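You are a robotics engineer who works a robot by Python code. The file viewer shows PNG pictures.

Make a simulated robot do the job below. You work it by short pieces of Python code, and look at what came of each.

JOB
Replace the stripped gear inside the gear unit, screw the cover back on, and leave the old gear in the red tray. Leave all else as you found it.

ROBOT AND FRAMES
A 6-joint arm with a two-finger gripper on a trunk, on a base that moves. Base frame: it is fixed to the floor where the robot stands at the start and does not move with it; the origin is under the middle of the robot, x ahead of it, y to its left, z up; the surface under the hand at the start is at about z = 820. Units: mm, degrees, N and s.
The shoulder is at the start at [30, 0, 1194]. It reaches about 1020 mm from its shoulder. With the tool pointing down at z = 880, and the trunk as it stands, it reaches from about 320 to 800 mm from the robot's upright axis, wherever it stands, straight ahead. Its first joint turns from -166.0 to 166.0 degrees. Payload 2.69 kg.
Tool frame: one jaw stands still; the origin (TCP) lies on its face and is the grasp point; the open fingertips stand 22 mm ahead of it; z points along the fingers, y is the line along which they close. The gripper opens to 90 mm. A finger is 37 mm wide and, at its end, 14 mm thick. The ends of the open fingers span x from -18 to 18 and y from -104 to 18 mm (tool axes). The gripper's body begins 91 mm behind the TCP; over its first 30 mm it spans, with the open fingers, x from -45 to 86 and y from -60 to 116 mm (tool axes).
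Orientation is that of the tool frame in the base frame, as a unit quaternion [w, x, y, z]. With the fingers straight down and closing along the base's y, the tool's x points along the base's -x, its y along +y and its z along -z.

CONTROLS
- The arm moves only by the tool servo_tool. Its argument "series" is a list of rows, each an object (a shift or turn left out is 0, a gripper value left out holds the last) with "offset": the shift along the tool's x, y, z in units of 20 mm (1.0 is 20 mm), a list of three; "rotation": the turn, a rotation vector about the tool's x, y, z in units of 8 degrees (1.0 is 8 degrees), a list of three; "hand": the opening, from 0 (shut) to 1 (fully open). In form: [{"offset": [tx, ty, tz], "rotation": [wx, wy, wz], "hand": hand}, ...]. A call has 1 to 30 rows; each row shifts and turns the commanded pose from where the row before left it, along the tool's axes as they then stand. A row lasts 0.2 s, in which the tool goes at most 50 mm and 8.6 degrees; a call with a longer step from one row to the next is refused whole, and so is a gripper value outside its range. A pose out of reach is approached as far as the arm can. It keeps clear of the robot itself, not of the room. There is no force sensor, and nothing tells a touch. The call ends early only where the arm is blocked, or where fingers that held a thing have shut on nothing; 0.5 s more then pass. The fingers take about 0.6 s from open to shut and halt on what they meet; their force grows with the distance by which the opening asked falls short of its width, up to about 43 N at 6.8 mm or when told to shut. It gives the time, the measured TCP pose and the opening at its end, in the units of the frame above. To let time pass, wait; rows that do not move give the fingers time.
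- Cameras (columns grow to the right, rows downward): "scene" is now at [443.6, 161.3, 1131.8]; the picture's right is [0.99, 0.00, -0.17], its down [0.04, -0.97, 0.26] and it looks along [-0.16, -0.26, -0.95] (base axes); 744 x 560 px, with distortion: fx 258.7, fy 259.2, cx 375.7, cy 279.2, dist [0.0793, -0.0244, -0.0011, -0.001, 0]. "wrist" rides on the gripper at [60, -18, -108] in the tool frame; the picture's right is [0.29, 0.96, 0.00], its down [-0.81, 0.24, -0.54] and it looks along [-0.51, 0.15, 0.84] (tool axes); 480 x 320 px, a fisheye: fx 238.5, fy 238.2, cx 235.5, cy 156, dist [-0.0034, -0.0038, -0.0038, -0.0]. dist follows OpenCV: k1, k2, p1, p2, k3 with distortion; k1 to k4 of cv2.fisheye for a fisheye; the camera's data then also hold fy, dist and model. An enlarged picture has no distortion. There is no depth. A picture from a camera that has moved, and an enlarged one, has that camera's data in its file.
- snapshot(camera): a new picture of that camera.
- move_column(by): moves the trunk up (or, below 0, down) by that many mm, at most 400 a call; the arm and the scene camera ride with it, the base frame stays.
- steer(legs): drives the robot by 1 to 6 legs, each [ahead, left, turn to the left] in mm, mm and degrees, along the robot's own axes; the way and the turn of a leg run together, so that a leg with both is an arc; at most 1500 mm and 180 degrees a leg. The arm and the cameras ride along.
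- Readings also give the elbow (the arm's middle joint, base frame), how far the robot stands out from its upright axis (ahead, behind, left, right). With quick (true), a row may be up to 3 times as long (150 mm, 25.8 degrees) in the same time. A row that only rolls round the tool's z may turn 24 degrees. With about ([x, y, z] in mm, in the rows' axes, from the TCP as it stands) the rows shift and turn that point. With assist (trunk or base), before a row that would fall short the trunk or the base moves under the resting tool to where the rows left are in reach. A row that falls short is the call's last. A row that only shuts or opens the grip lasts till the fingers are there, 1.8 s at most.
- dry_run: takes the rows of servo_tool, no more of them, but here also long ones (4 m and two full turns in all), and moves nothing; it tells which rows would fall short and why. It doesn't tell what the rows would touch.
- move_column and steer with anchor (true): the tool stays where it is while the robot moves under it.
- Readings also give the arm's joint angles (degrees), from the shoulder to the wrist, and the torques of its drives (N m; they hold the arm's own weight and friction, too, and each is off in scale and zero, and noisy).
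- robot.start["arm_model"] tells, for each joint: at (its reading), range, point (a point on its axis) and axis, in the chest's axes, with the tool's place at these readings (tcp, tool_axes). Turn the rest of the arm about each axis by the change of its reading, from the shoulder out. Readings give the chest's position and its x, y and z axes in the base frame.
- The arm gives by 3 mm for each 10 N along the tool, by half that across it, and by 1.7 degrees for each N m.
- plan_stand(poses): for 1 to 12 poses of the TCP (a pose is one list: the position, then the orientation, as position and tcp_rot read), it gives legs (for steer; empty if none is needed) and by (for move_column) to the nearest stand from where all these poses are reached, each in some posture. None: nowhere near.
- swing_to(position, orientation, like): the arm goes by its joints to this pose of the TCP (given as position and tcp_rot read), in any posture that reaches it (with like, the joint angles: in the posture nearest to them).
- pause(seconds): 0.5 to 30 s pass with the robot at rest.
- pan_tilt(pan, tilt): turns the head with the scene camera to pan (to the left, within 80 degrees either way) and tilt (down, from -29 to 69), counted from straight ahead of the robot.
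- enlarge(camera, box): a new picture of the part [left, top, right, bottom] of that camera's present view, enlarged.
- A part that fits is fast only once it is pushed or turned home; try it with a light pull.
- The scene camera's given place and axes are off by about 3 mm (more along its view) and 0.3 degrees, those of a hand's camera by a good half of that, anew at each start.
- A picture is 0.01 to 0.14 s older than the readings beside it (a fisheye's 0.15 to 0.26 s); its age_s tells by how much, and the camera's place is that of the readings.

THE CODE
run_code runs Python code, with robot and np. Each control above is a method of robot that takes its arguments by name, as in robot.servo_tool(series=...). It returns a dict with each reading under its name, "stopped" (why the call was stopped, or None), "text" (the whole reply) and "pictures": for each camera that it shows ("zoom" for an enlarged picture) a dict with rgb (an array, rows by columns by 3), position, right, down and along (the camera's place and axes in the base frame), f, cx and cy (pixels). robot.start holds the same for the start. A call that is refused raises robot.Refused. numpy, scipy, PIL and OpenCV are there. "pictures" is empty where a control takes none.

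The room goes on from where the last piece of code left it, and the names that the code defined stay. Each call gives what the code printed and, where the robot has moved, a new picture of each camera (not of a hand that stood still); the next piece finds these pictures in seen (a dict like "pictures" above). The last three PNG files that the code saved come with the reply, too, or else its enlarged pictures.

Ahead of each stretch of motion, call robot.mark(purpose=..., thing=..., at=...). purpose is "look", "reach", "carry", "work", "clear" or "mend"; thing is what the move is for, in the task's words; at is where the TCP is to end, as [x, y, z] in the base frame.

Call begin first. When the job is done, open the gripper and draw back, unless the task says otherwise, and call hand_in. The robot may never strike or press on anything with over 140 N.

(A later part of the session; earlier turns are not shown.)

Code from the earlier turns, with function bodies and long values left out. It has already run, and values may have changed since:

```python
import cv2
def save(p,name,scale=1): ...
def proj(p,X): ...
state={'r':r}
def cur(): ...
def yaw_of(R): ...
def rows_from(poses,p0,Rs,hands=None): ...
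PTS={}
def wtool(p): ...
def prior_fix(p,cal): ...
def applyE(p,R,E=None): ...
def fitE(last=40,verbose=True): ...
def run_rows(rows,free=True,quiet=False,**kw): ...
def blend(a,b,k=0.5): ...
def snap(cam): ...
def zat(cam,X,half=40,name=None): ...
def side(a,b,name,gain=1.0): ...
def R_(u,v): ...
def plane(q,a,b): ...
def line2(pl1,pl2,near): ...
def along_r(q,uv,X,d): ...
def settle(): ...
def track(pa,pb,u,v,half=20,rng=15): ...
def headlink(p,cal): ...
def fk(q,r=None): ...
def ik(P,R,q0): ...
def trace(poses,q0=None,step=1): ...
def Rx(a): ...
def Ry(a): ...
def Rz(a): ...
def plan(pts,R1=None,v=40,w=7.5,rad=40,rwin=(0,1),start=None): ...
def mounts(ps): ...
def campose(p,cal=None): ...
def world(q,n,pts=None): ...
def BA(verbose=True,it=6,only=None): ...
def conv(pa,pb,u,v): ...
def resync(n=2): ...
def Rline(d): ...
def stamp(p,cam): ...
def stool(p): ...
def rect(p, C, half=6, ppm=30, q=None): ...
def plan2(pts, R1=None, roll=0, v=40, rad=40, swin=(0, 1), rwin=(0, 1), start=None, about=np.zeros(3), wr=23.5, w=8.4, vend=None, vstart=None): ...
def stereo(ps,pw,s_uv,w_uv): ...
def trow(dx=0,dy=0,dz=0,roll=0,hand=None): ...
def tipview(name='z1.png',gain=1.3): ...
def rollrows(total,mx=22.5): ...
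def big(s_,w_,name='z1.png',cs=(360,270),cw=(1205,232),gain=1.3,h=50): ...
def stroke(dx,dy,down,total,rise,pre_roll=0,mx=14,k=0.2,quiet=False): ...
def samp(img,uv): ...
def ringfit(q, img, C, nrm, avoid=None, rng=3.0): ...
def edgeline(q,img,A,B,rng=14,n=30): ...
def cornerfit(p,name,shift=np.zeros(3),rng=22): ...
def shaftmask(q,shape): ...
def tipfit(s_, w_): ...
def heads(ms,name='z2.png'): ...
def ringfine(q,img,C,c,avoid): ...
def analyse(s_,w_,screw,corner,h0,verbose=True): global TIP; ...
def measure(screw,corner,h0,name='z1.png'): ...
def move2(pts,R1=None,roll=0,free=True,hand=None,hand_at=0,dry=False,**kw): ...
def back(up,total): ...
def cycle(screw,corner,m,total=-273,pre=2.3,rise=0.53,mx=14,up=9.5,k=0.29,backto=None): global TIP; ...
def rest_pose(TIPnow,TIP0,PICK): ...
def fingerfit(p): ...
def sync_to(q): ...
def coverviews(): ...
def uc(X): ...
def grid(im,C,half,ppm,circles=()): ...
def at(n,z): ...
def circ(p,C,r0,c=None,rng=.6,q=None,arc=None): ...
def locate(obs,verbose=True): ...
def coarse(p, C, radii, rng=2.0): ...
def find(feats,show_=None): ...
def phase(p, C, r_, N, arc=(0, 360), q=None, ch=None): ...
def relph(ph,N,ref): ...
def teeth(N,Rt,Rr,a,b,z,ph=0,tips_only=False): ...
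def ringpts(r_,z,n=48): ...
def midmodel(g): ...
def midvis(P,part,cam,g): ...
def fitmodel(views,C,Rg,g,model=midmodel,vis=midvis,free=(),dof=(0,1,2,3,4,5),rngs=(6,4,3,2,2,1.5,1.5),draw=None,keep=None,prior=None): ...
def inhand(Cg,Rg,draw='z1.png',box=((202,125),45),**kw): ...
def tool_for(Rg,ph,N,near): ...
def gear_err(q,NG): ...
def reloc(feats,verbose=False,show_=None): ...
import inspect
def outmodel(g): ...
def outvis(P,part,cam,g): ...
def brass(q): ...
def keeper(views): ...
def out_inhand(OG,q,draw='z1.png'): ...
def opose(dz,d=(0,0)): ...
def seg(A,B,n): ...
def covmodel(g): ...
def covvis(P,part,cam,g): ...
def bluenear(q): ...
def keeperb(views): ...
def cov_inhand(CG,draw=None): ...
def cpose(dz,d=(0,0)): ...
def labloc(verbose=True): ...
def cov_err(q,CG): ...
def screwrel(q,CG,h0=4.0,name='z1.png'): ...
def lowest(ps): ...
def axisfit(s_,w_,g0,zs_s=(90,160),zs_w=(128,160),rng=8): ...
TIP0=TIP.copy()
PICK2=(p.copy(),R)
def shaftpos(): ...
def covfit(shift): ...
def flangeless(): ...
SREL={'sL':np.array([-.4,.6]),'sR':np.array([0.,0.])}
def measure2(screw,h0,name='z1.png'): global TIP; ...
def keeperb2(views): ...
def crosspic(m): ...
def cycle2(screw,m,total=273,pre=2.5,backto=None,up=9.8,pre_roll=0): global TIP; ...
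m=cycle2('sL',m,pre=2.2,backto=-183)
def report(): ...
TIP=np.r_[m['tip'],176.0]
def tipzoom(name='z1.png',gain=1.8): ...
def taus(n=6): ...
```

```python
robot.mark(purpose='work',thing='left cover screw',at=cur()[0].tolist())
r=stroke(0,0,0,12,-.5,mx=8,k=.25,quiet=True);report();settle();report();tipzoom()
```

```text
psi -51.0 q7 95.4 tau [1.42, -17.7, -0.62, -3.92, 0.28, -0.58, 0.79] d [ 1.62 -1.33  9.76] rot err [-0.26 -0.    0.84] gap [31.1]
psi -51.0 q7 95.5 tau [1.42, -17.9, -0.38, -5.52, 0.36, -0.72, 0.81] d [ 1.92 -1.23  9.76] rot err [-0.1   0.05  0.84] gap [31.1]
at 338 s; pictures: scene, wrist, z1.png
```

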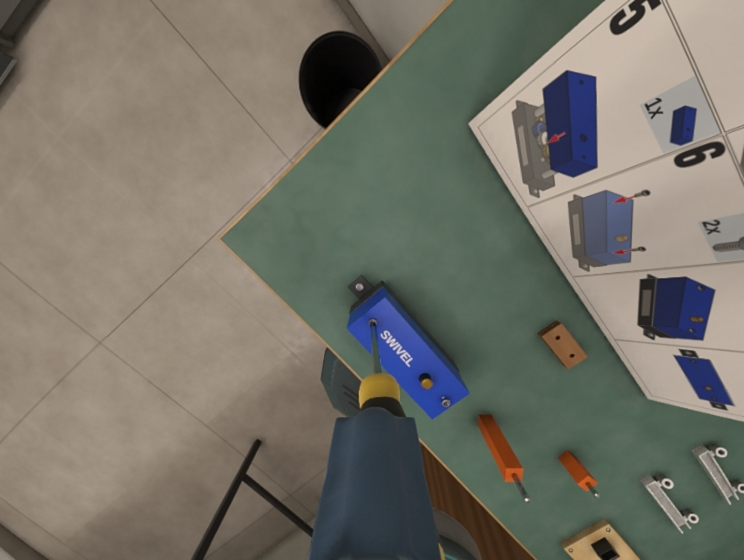

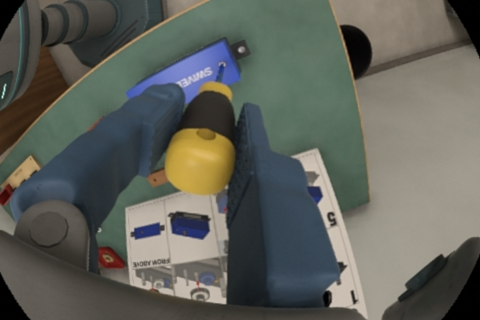

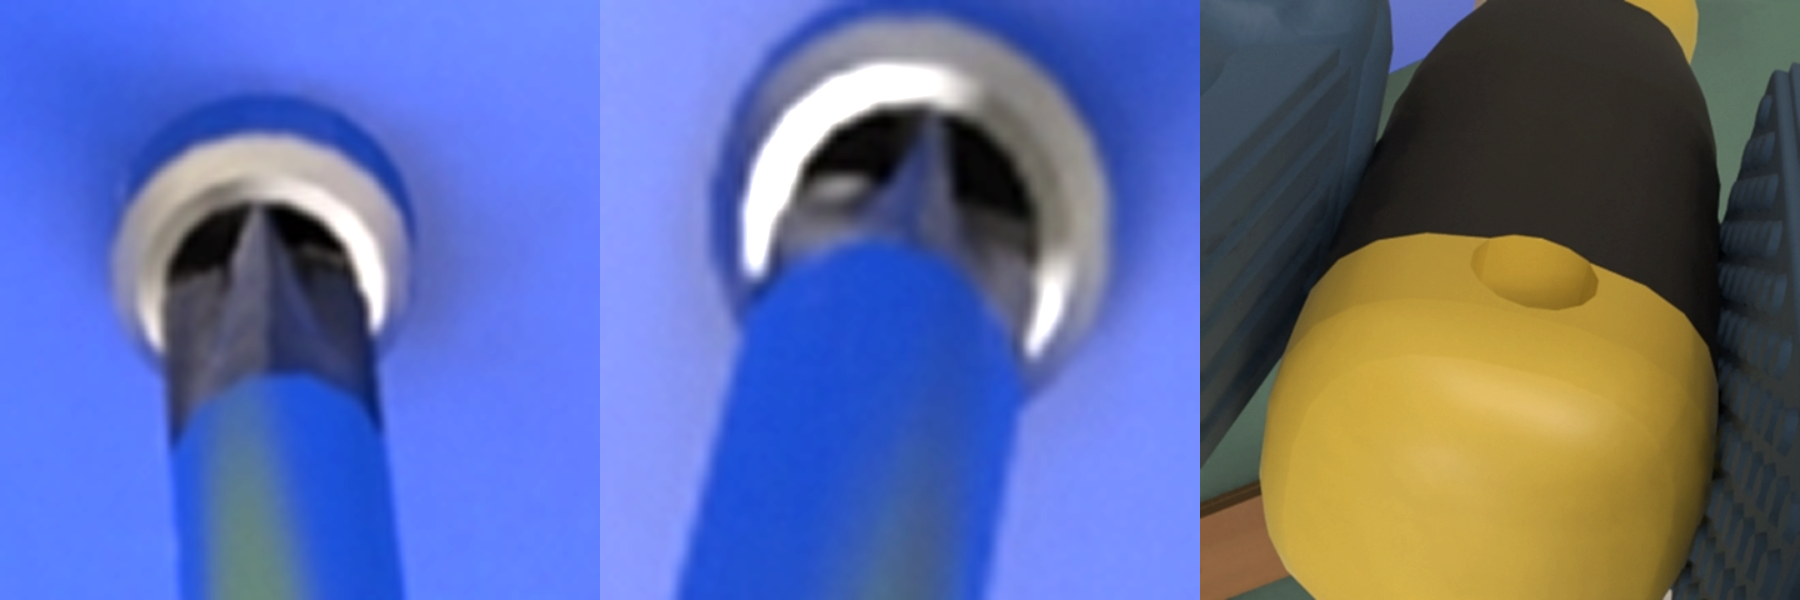

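```python
p,R=state['cmd'];tc=p+R.apply(TIP);d=PTS['postR']-PTS['postL'];d[2]=0
tR=tc+d+[1,-.7,17]
way=[tc+[0,0,30],tR+[0,0,14],tR];kw=dict(roll=-207,about=TIP,rwin=(.08,.93),w=22,wr=22,v=40,vstart=5,vend=8,rad=12)
ps=move2(way,None,dry=True,**kw)
print(np.round([P_+Rn.apply(TIP)-tc for P_,Rn in ps]))
robot.mark(purpose='reach',thing='right cover screw',at=ps[-1][0].tolist())
move2(way,None,**kw);settle();resync(2)
SREL['sR']=np.array([-.3,.3]);m=measure2('sR',7.3);crosspic(m)
```

```text
14 quick every row is in reach
[[   0.    0.    2.]
 [   0.    0.    8.]
 [  -0.   -0.   21.]
 [  -1.   -9.   30.]
 [  -4.  -23.   30.]
 [  -6.  -36.   30.]
 [  -8.  -49.   30.]
 [ -10.  -63.   31.]
 [ -12.  -76.   31.]
 [ -14.  -90.   31.]
 [ -16. -103.   31.]
 [ -18. -116.   28.]
 [ -19. -119.   20.]
 [ -19. -119.   17.]]
t 341.5 pos [373.1, -14.1, 1076.1] ypr [155.51   0.36  -0.04] gap 31.1 stop None
  q [-36.0, 17.5, 0.0, 120.8, 0.3, 41.9, -120.0] tau [1.33, -18.99, -0.33, -7.16, -0.06, -0.24, 0.16]
  cmd [ 370.83  -12.24 1071.34] [156.   0.  -0.] meas-cmd [ 2.27 -1.86  4.76] [-0.04  0.36 -0.49]
head 7.17 off [-0.86 -1.68  9.02] tip [  2.05 -16.25] err 0.02 rel [-0.23 -0.49] dr [ 0.04 -0.01] [ 0.06 -0.02] | fit n 271 mad 0.2 sd [ [2.36 0.04 0.36] [-0.36  0.09 -0.15]
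at 342 s; pictures: scene, wrist, z1.png, z2.png
```

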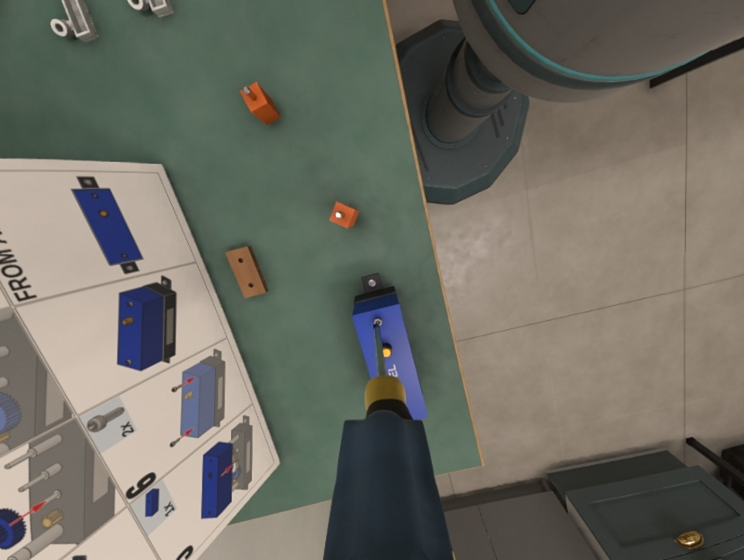

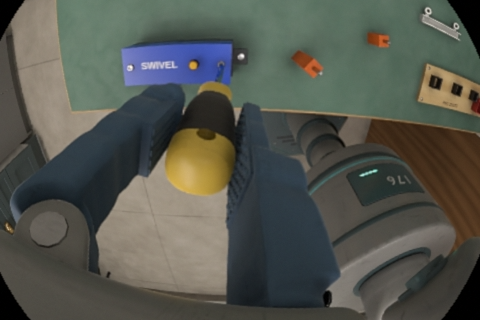

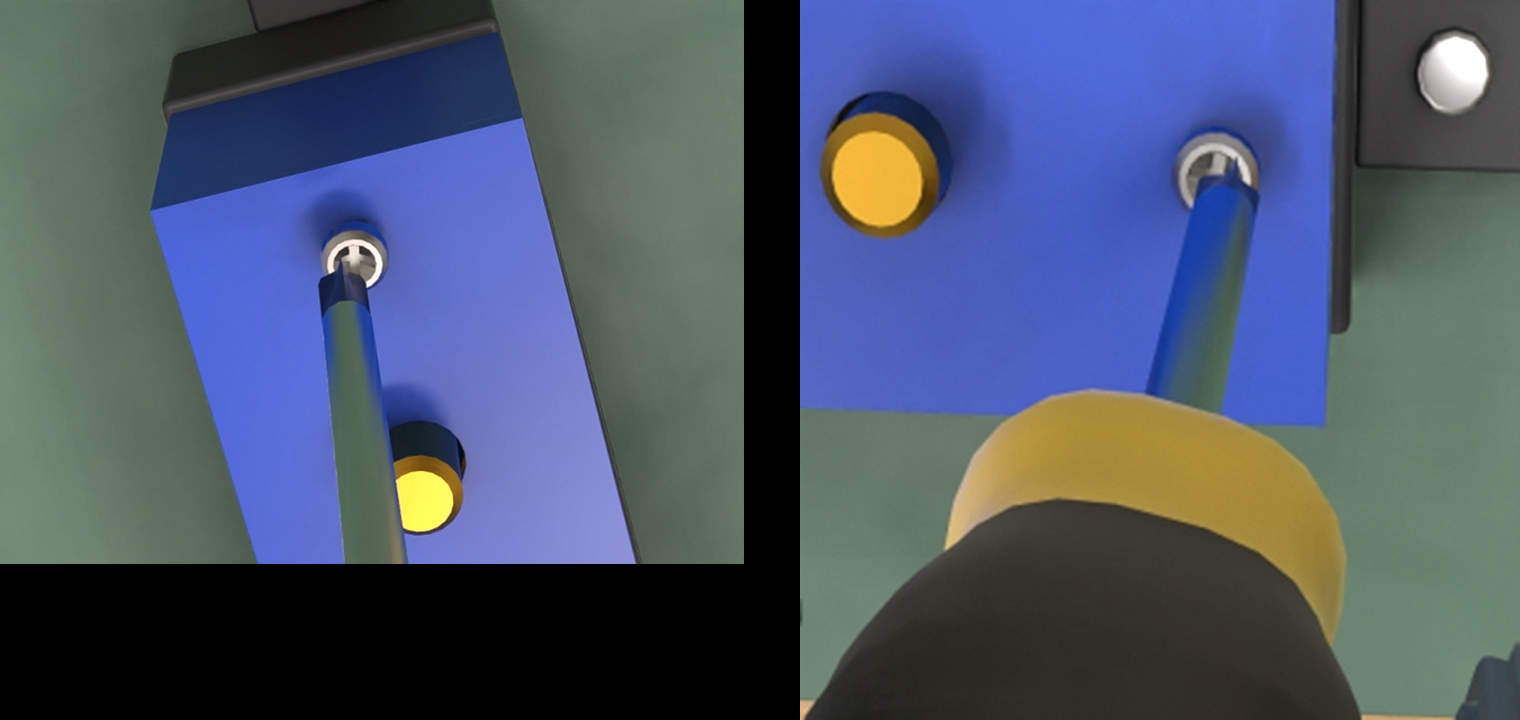

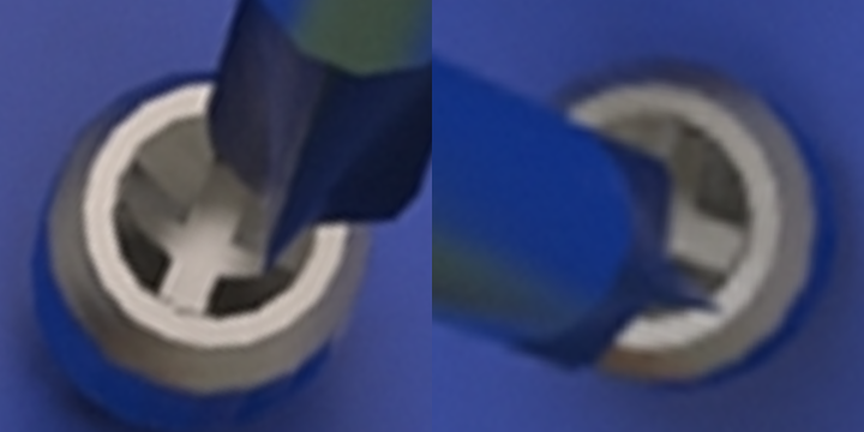

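```python
SREL['sR']=m['rel'][:2];hs=[m['h']]
m=cycle2('sR',m,total=280,pre=2.3,backto=-273);hs.append(m['h']);analyse(m['s'],m['w'],'sR','cRN',m['h']);crosspic(m)
```

```text
end q7 158.8 tau [-0.29, -18.96, -0.71, -7.66, 0.05, -1.69, 0.17] dz 2.1 yaw err [-0.59  0.6   0.59] None
head 6.81 off [-2.84  1.25  8.09] tip [  4.6  -16.35] err 0.11 rel [-0.33 -0.52] dr [ 0.06 -0.  ] [ 0.03 -0.03] | fit n 292 mad 0.41 sd  [-0.08 -0.26  0.15] [-0.34 -0.08 -0.75]
head 5.12 off [-2.85  1.25  8.08] tip [  4.6  -16.35] err [0.47 0.12] rel [ 1.68 -0.41] dr [ 0.04 -0.03] [ 0.03 -0.03]
at 352 s; pictures: scene, wrist, z1.png, z2.png
```

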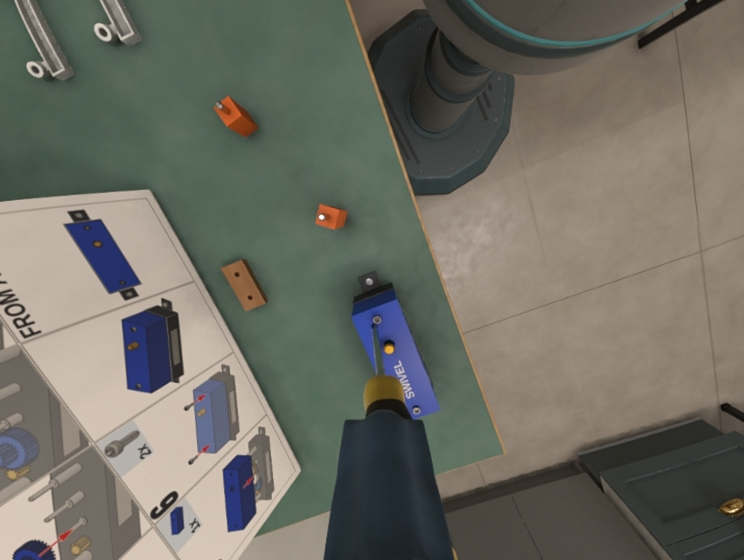

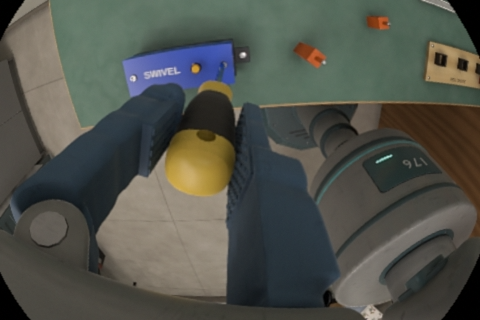

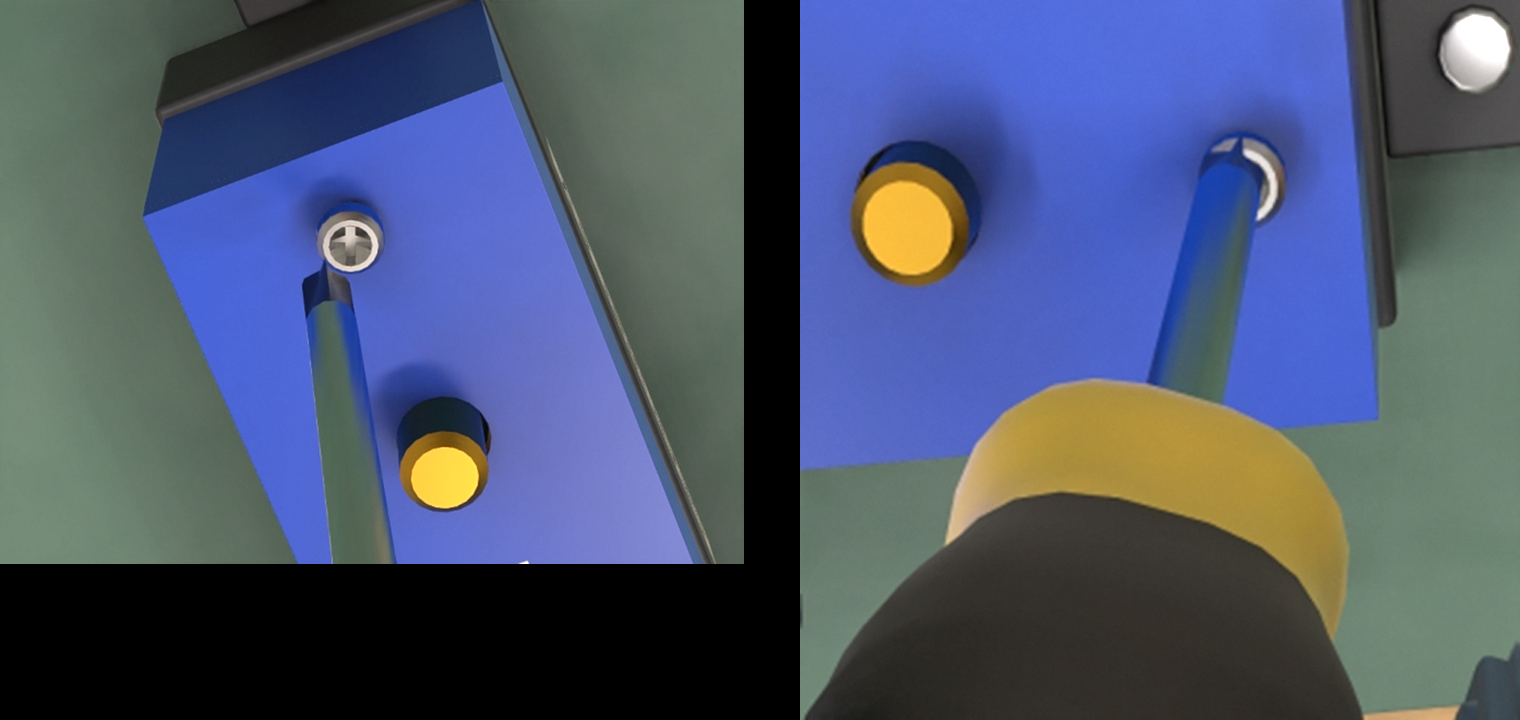

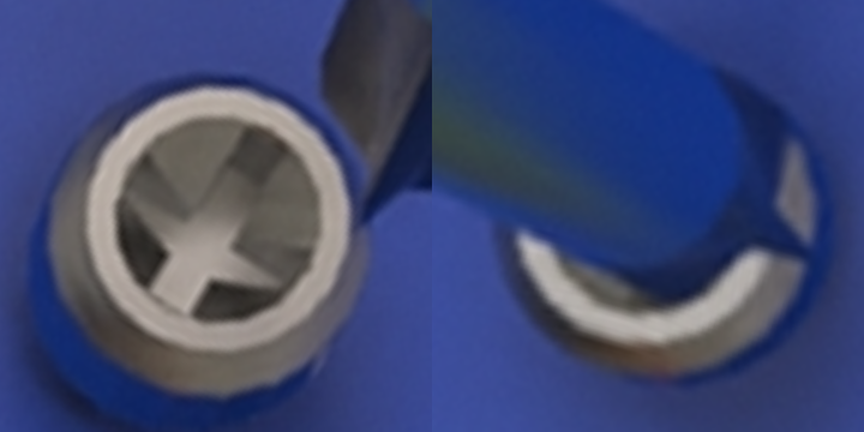

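```python
SHIFT=np.array([-1.3,-.4,0]);BIAS=np.array([-.8,0,0])
def stroke(dx,dy,down,total,rise,pre_roll=0,mx=14,k=0.2,quiet=False):
    p0,Rs=state['cmd'];S=p0+Rs.apply(TIP);poses=[]
    R1=Rs*Rz(pre_roll);lat=Rs.apply([dx,dy,0]);dz=Rs.apply([0,0,1.])
    if down:
        big_=np.hypot(dx,dy)>1.2
        for a,f in ([(1,.12),(1,.35),(1,.7),(1,1)] if big_ else [(1,.35),(1,.72),(1,1)]): poses.append((S+lat*a+dz*down*f-R1.apply(TIP),R1))
    S=S+lat+dz*down
    d=np.array([row['rotation'][2]*8 for row in rollrows(total,mx)]);th=np.cumsum(d);rate=(d+np.r_[d[1:],-d[-1]])/2
    for a,w_ in zip(th,rate):
        Rn=R1*Rz(a);lead=np.cross([0,0,w_],-TIP*[1,1,0])/17*k;g=min(1,abs(a)/50) if down else 0
        poses.append((S+g*SHIFT-dz*rise*a/total+Rn.apply(lead-TIP-g*BIAS),Rn))
    return run_rows(rows_from(poses,p0,Rs),free=False,quiet=quiet,**({'quick':True} if mx>8.5 else {}))
src=inspect.getsource(cycle2).replace('<2.5 and','<3.6 and');exec(src)
m=cycle2('sR',m,pre=2.3);hs.append(m['h']);crosspic(m)
```

```text
end q7 158.6 tau [0.64, -16.99, -0.18, -6.27, -0.11, -0.29, 0.19] dz 3.5 yaw err [-0.01 -0.26  0.54] None
head 5.81 off [ 0.42 -0.51  8.68] tip [  4.6 -16.4] err 0.37 rel [-0.11 -0.69] dr [ 0.05 -0.01] [ 0.05 -0.01] | fit n 291 mad 0.51 sd  [ 0.95  1.2  -1.05] [-0.4  -0.11 -2.15]
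at 361 s; pictures: scene, wrist, z1.png, z2.png
```

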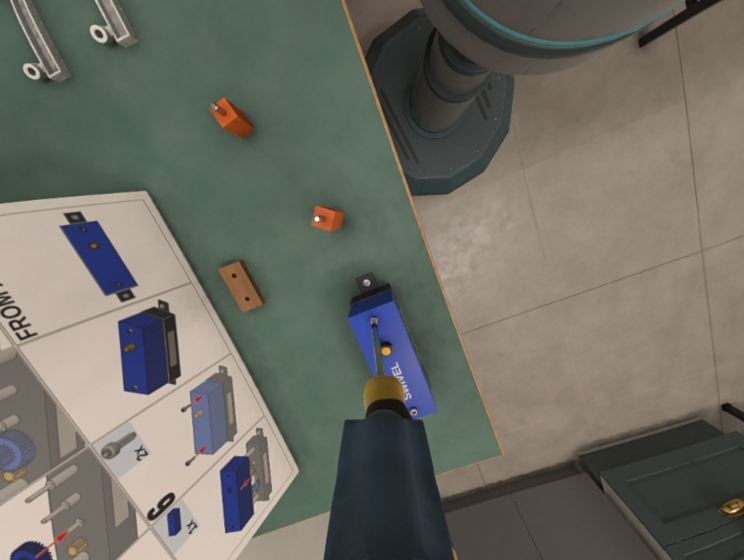

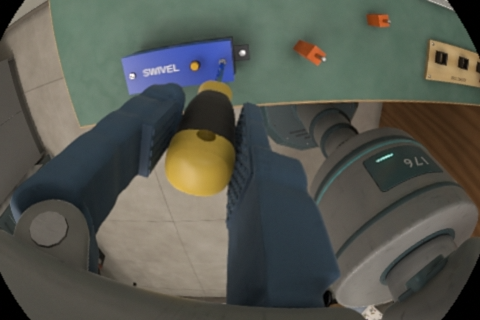

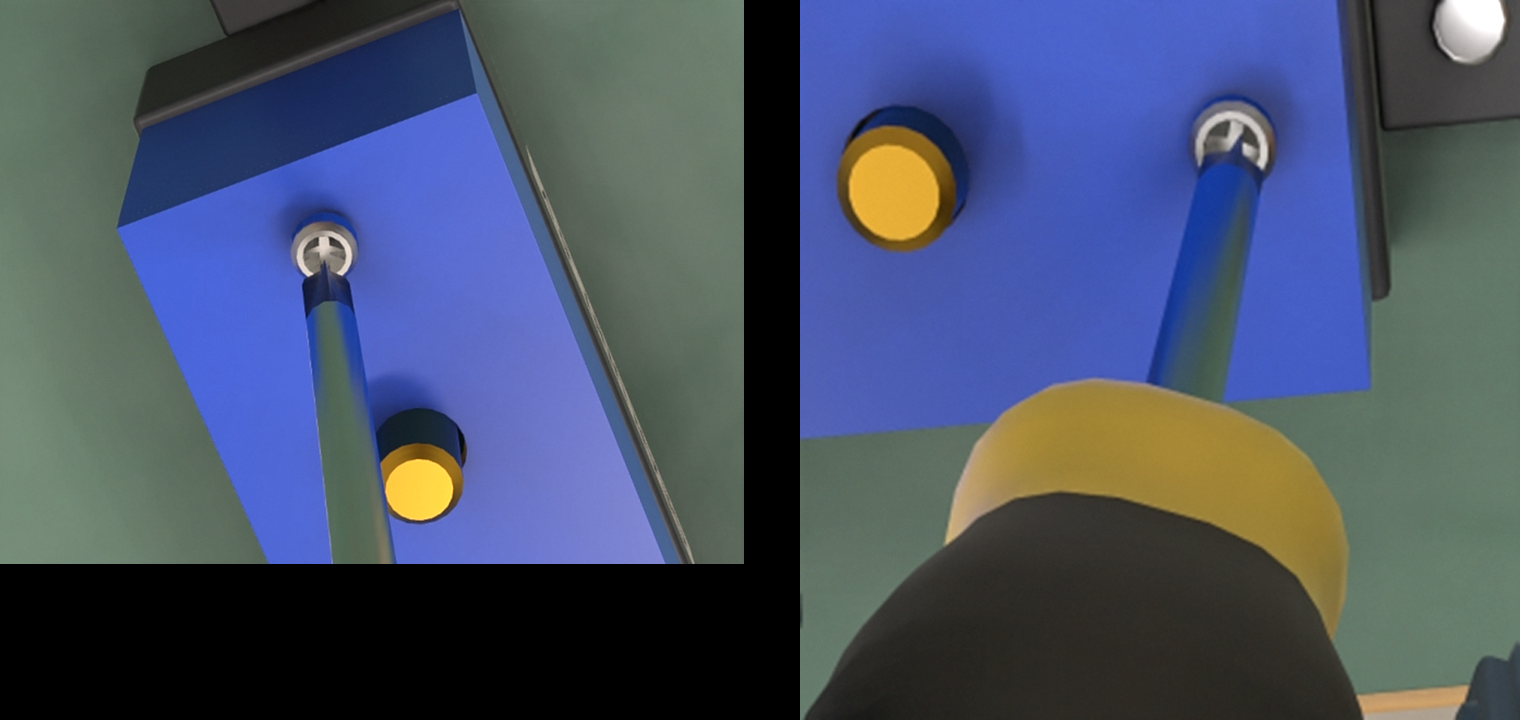

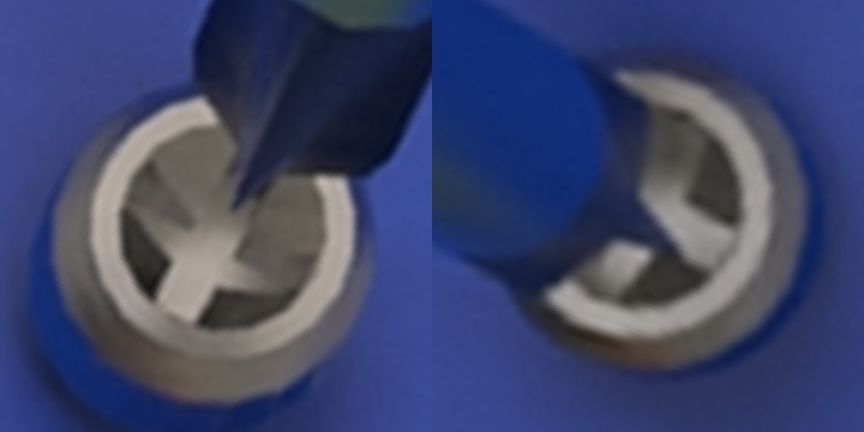

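```python
exec(src.replace("m['err']<.3","m['err']<.6"))
for i in range(3):
    h=m['h'];m=cycle2('sR',m,pre=2.3,backto=-273 if i<2 else -183);hs.append(m['h'])
    if not -1.2<m['h']-h<-.1: break
crosspic(m);print(hs)
```

```text
end q7 159.0 tau [-0.35, -17.33, -0.01, -6.22, 0.26, -0.45, 0.25] dz 3.9 yaw err [-0.01 -0.52  0.44] None
head 5.5 off [ 0.2  -0.1   7.71] tip [  4.6  -16.45] err 0.02 rel [-0.35 -0.45] dr [ 0.05 -0.01] [ 0.06 -0.01] | fit n 287 mad 0.21 sd  [ 1.45 -0.38  0.1 ] [-0.45  0.11 -0.28]
  end q7 159.6 tau [0.41, -16.58, -0.33, -5.6, 0.37, -0.32, 0.2] dz 4.4 yaw err [-0.11 -0.57  0.28] None
head 4.56 off [2.15 0.07 6.59] tip [  4.75 -16.45] err 0.24 rel [-0.17 -0.85] dr [ 0.04 -0.04] [ 0.06 -0.02] | fit n 277 mad 0.67 sd  [-0.81  0.25  0.97] [-0.5   0.44 -1.42]
  end q7 158.6 tau [1.37, -17.32, -0.5, -5.92, 0.09, -0.06, 0.09] dz 3.8 yaw err [ 0.24 -0.25  0.02] None
head 4.27 off [-1.33 -0.99  9.29] tip [  4.55 -16.45] err 0.06 rel [-0.32 -0.46] dr [ 0.06 -0.  ] [ 0.03 -0.02] | fit n 289 mad 0.2 sd [ [-0.99  0.2  -0.2 ] [-0.26 -0.05 -0.01]
[np.float64(7.167428673310018), np.float64(6.808207803142518), np.float64(5.808771815233014), np.float64(5.502704958977347), np.float64(4.557331100160602), np.float64(4.26987085981898)]
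at 389 s; pictures: scene, wrist, z1.png, z2.png
```

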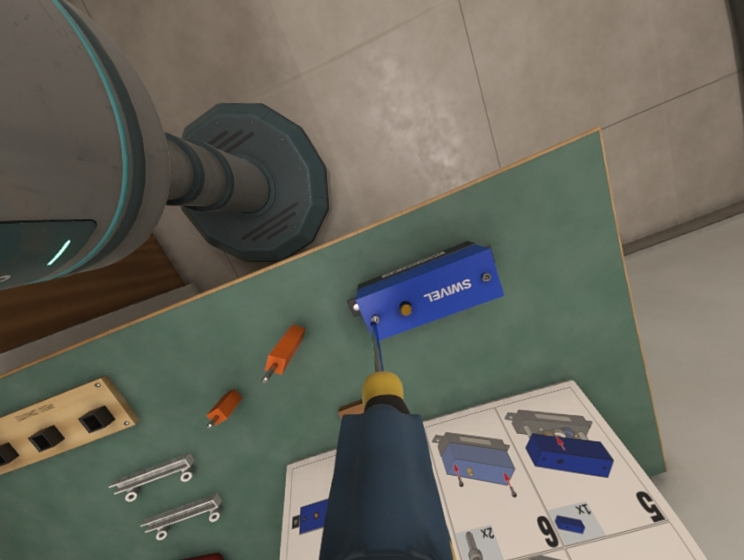

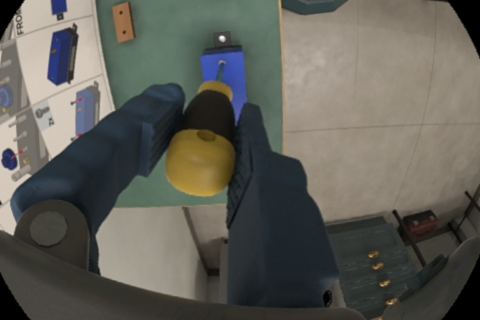

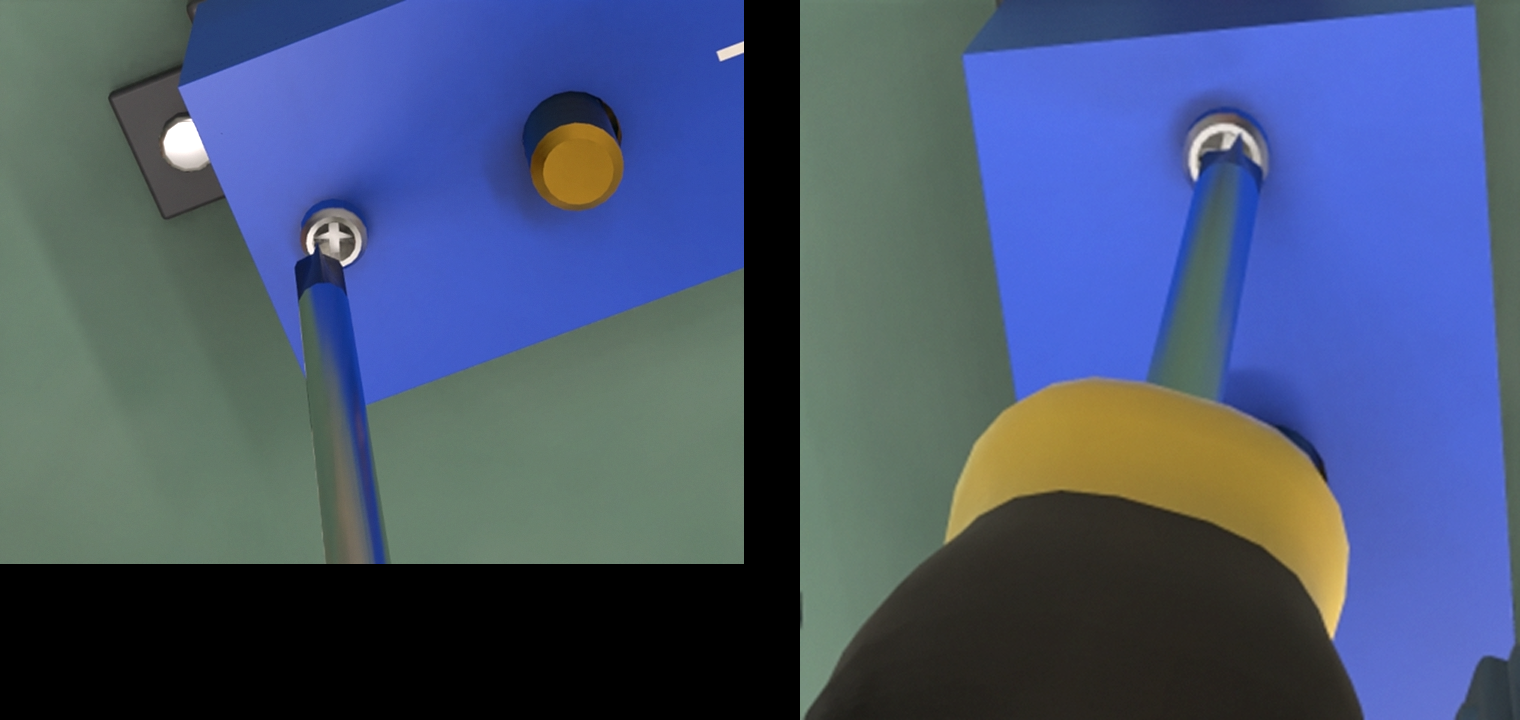

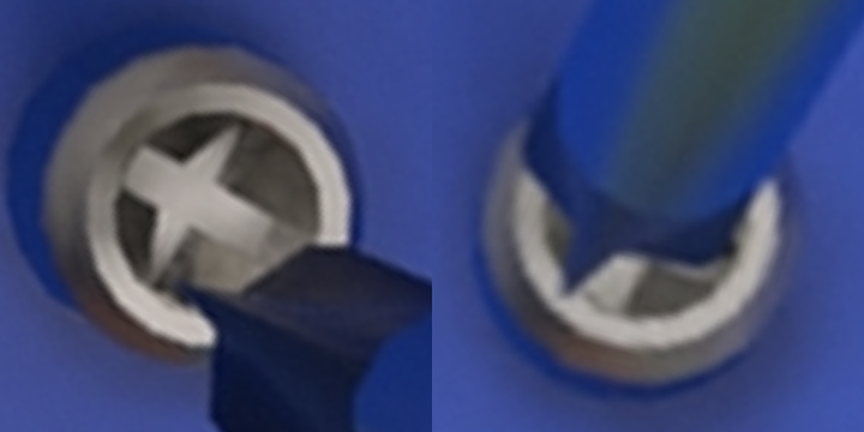

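```python
report();TIP=np.r_[m['tip'],176.0]
robot.mark(purpose='work',thing='right cover screw',at=(state['cmd'][0]-[0,0,9]).tolist())
r=stroke(m['off'][0],m['off'][1],m['off'][2]+4.2,138,-.8,mx=10,k=.25,quiet=True);report()
settle();report();tipzoom()
```

```text
psi 58.5 q7 -19.8 tau [1.7, -19.1, -0.93, -7.33, -0.09, -0.18, 0.14] d [-3.53 -0.39  2.35] rot err [ 0.13 -0.05  0.05] gap [31.1]
psi -79.5 q7 114.0 tau [0.39, -13.38, -0.51, -4.16, 0.46, -0.28, 0.63] d [-0.28  0.56  7.92] rot err [-0.12 -0.37  1.42] gap [31.1]
psi -79.5 q7 113.9 tau [1.11, -13.94, -0.51, -3.73, 0.59, -0.37, 0.57] d [0.12 0.16 7.92] rot err [-0.05 -0.29  0.93] gap [31.1]
at 394 s; pictures: scene, wrist, z1.png
```

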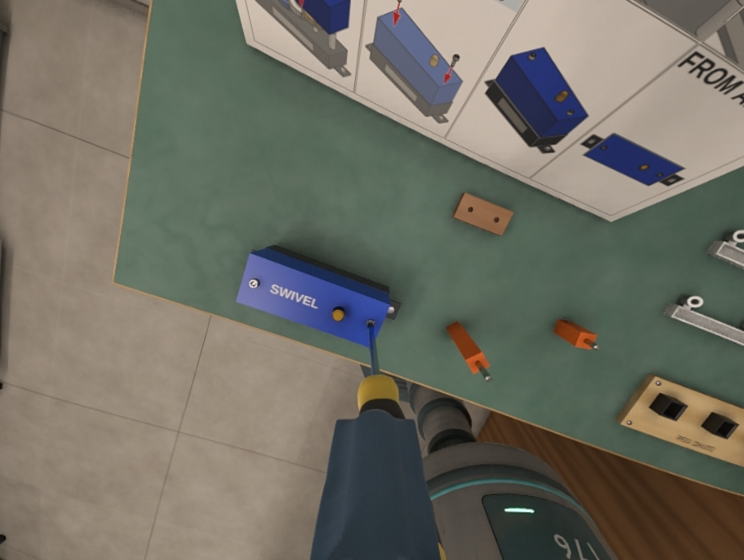

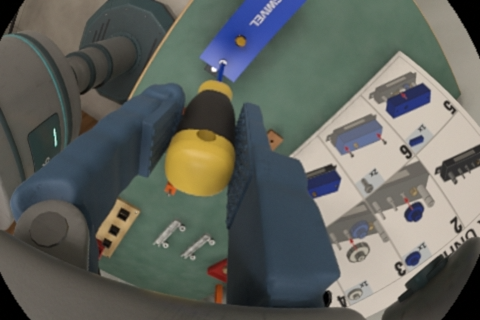

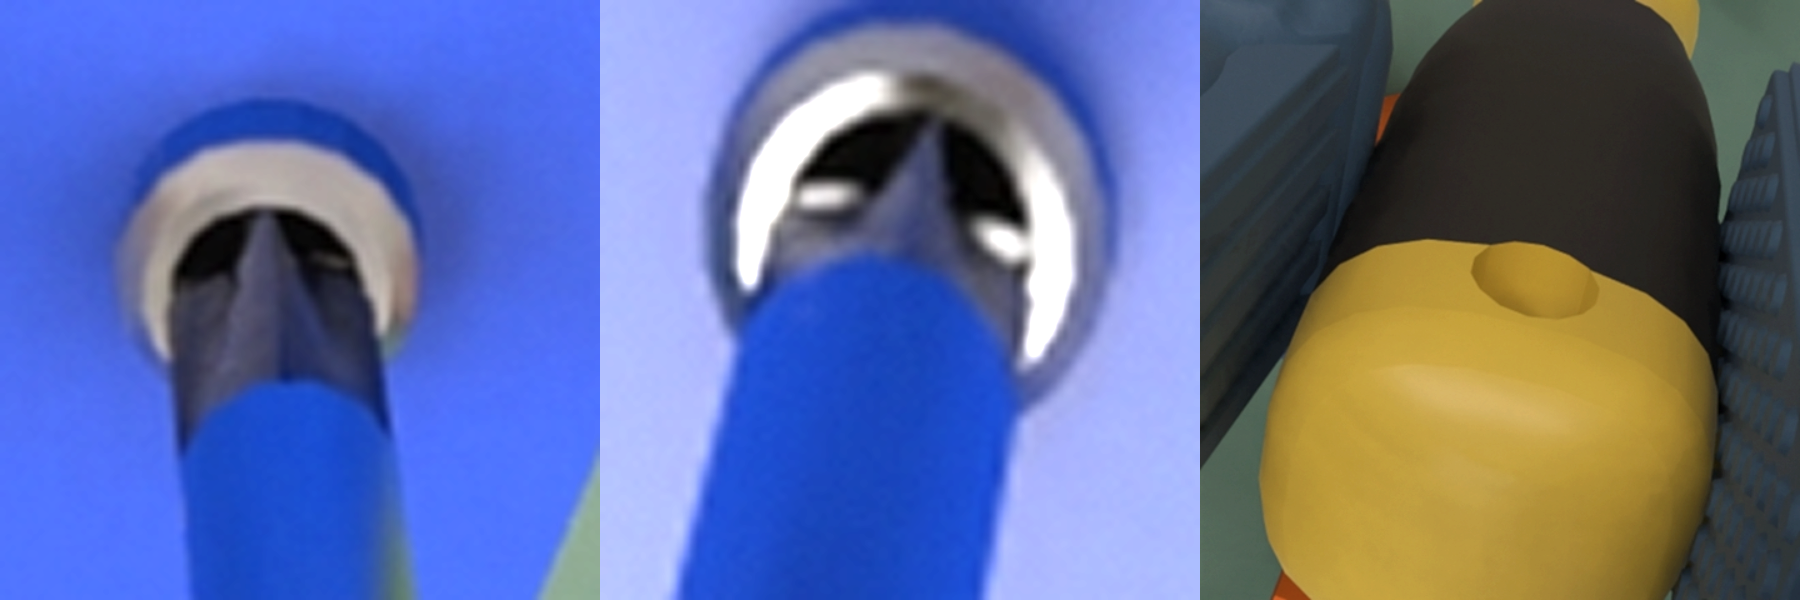

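```python
robot.mark(purpose='work',thing='right cover screw',at=cur()[0].tolist())
r=stroke(0,0,0,18,-.5,mx=8,k=.25,quiet=True);report();settle();report();tipzoom()
# plan the way back to the bench edge
t1=PICK2[0]+PICK2[1].apply(TIP0)
Pr,Rr2=rest_pose(TIP,TIP0,PICK2);print(Pr,Pr+Rr2.apply(TIP),t1,Rr2.as_matrix())
def qsim(ps):
    return None
p,R=state['cmd'];tc=p+R.apply(TIP)
print(yaw_of(R),tc)
```

```text
psi -97.5 q7 131.1 tau [1.09, -13.62, -0.67, -4.48, 0.63, -0.62, 0.75] d [-1.19  0.45  7.71] rot err [-0.11 -0.19  1.65] gap [31.1]
psi -97.5 q7 131.1 tau [0.74, -13.6, -0.41, -4.11, 0.75, -0.43, 0.73] d [-1.29  0.35  7.71] rot err [ 0.05 -0.2   1.65] gap [31.1]
[315.85 196.9  841.29] [492.04 196.57 826.25] [491.8  196.59 826.26] [[ 0.11 -0.09  0.99]
 [-0.01 -1.   -0.09]
 [ 0.99  0.   -0.11]]
[-97.49   0.36  -0.04] [379.27   1.99 879.59]
at 396 s; pictures: scene, wrist, z1.png
```

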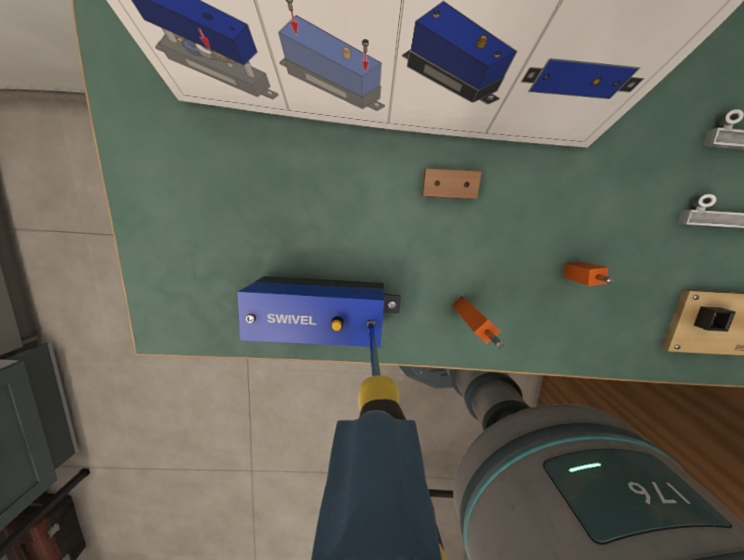

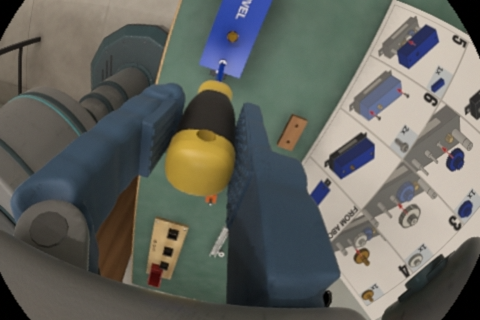

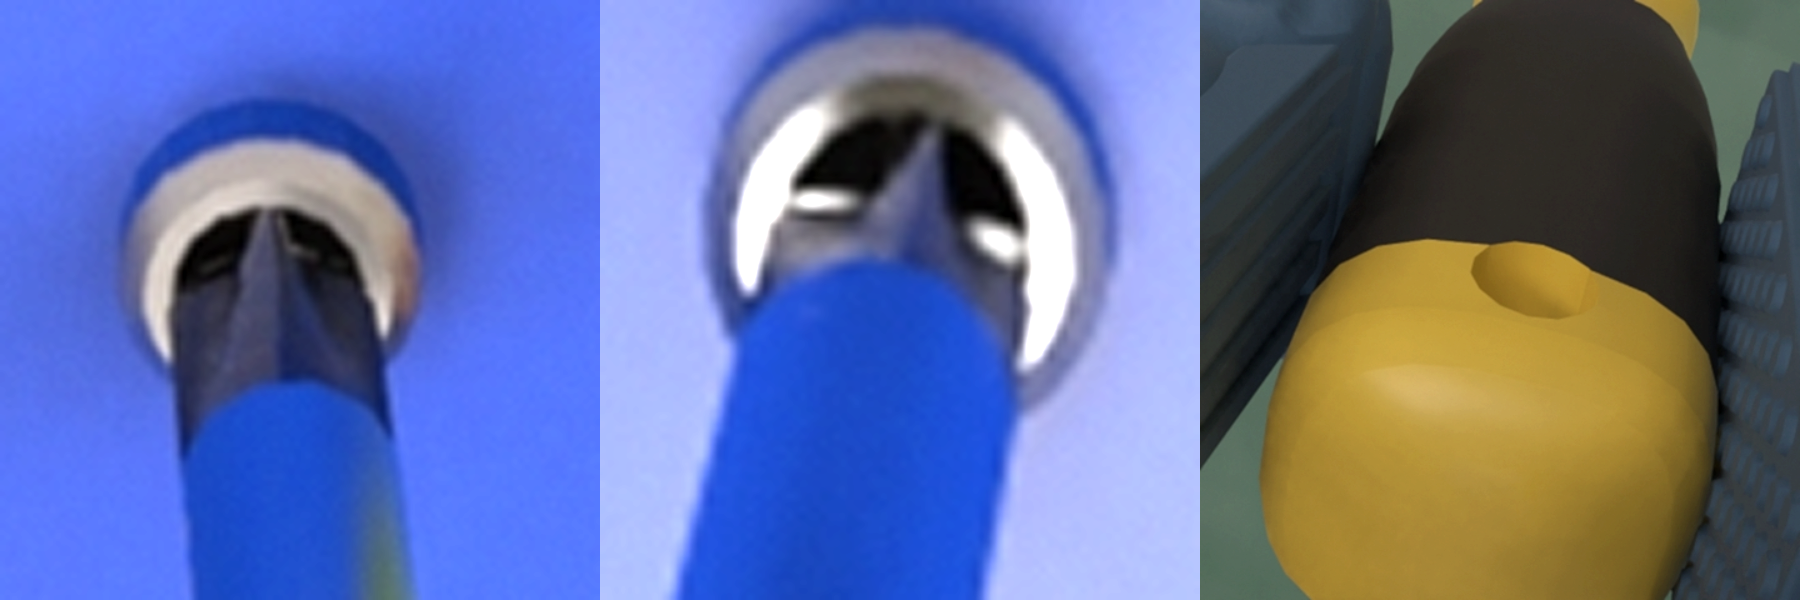

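```python
up=np.array([-2,0,3.])   # the hand stands this much off the tracked command when free
way=[tc+[0,0,48],np.array([440,130,938.]),t1+[-3,0,75],t1+[0,0,13]-up]
kw=dict(roll=-271,about=TIP,rwin=(.07,.8),swin=(.1,.85),w=17,wr=17,v=45,vstart=5,vend=8,rad=25)
ps=move2(way,Rr2,dry=True,**kw);lowest(ps);print(np.round([P_+Rn.apply(TIP) for P_,Rn in ps]))
```

```text
27 quick every row is in reach
[ 396.   -5. 1057.] [-0.01 -0.   -1.  ] [ 416.   11. 1035.] [18 18 22]
[ 396.   -5. 1063.] [-0.01 -0.   -1.  ] [ 416.   11. 1041.] [18 18 22]
[ 396.   -5. 1075.] [-0.01 -0.   -1.  ] [ 416.   11. 1053.] [18 18 22]
[ 398.   -0. 1088.] [-0.01 -0.   -1.  ] [ 414.   19. 1066.] [18 18 22]
[ 387.   12. 1100.] [ 0.07 -0.01 -1.  ] [ 312.    5. 1073.] [ 18 -75  22]
[ 378.   27. 1105.] [ 0.14 -0.02 -0.99] [ 309.    2. 1073.] [ 18 -75  22]
[ 369.   44. 1105.] [ 0.22 -0.02 -0.98] [ 311.    1. 1070.] [ 18 -75  22]
[ 359.   60. 1102.] [ 0.29 -0.03 -0.96] [ 315.    2. 1068.] [ 18 -75  22]
[ 349.   75. 1099.] [ 0.36 -0.04 -0.93] [ 322.    6. 1067.] [ 18 -75  22]
[ 339.   89. 1093.] [ 0.43 -0.05 -0.9 ] [ 332.  106. 1065.] [18 18 22]
[ 329.  102. 1086.] [ 0.49 -0.05 -0.87] [ 321.  114. 1056.] [18 18 22]
[ 320.  114. 1078.] [ 0.55 -0.06 -0.83] [ 312.  120. 1046.] [18 18 22]
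[ 312.  125. 1069.] [ 0.61 -0.06 -0.79] [ 305.  125. 1036.] [18 18 22]
[ 305.  135. 1058.] [ 0.67 -0.07 -0.74] [ 301.  128. 1026.] [18 18 22]
[ 300.  143. 1047.] [ 0.72 -0.07 -0.69] [ 137.  106. 1012.] [ 86 116 -91]
[ 297.  151. 1033.] [ 0.77 -0.08 -0.63] [192. 163. 999.] [  0  93 -60]
[ 296.  158. 1018.] [ 0.82 -0.08 -0.57] [153. 189. 969.] [-45 116 -91]
[ 296.  164. 1002.] [ 0.86 -0.09 -0.51] [154. 164. 942.] [-45 116 -91]
[298. 169. 986.] [ 0.89 -0.09 -0.45] [161. 139. 922.] [-45 116 -91]
[301. 175. 971.] [ 0.92 -0.09 -0.38] [172. 117. 911.] [-45 116 -91]
[305. 182. 956.] [ 0.95 -0.09 -0.31] [184. 100. 906.] [-45 116 -91]
[309. 188. 940.] [ 0.97 -0.09 -0.24] [197.  88. 907.] [-45 116 -91]
[313. 196. 901.] [ 0.99 -0.09 -0.11] [224. 265. 866.] [-45 -60 -91]
[315. 197. 879.] [ 0.99 -0.09 -0.11] [226. 266. 844.] [-45 -60 -91]
[317. 197. 861.] [ 0.99 -0.09 -0.11] [228. 266. 827.] [-45 -60 -91]
[317. 197. 854.] [ 0.99 -0.09 -0.11] [228. 266. 819.] [-45 -60 -91]
[318. 197. 851.] [ 0.99 -0.09 -0.11] [228. 266. 816.] [-45 -60 -91]
[[379.   2. 881.]
 [379.   2. 887.]
 [379.   2. 899.]
 [380.   3. 913.]
 [383.   9. 924.]
 [388.  20. 929.]
 [393.  31. 930.]
 [398.  42. 931.]
 [404.  53. 932.]
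 [409.  65. 933.]
 [414.  76. 934.]
 [420.  87. 935.]
 [425.  99. 935.]
 [430. 110. 936.]
 [436. 121. 936.]
 [442. 132. 934.]
 [449. 142. 931.]
 [456. 151. 926.]
 [462. 161. 921.]
 [469. 170. 916.]
 [476. 179. 911.]
 [482. 187. 904.]
 [489. 196. 886.]
 [492. 197. 864.]
 [493. 197. 846.]
 [494. 197. 839.]
 [494. 197. 836.]]
at 396 s; pictures: scene, wrist
```

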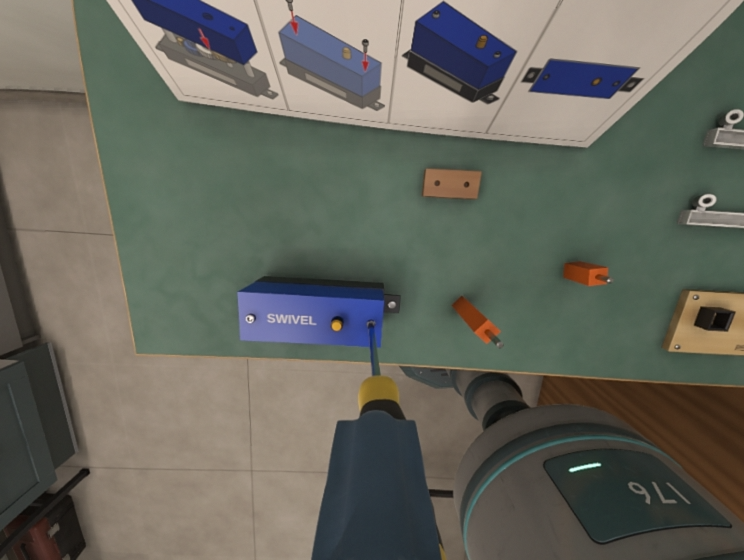

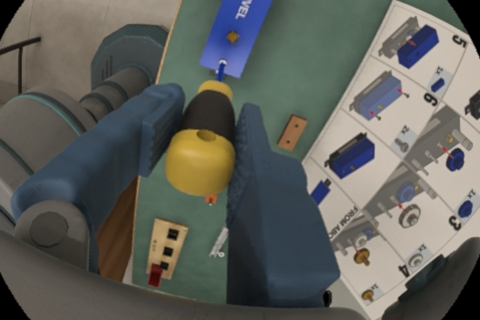

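```python
robot.mark(purpose='carry',thing='screwdriver',at=Pr.tolist())
move2(way,Rr2,**kw);settle();resync(2)
s_,w_=tipview('z1.png');tp=tipfit(s_,w_);TIP=np.r_[tp,176.];print(tp)
s2=zat('scene',(388,380),55);f=axisfit(s2,w_,tp,rng=20);print(f(176),f(13))
P,R=cur();print('tip',P+R.apply(TIP),'grip',P+R.apply([-5.3,-16.2,13]),'was',np.array([316.0,196.7,840.1])+PICK2[1].apply([-5.3,-16.2,13]))
a=zat('scene',(340,170),150);b=zat('wrist',(355,115),85);side(b,a,'z2.png',1.4)
```

```text
t 401.4 pos [316.0, 198.5, 852.6] ypr [140.35 -81.71 -39.24] gap 31.1 stop None
  q [-82.7, 76.8, 0.0, 95.6, -91.3, 83.4, -7.4] tau [1.13, -29.64, -1.07, -2.78, -0.4, 1.51, 0.24]
  cmd [317.62 196.93 851.3 ] [139.35 -81.61 -40.52] meas-cmd [-1.62  1.57  1.3 ] [0.29 0.02 0.17]
[  4.75 -16.8 ]
[  2.38 -16.53 176.  ] [  7.06 -16.05  13.  ]
tip [492.03 199.45 838.08] grip [329.54 213.62 846.29] was [330.27 211.47 833.96]
at 402 s; pictures: scene, wrist, z1.png, z2.png
```

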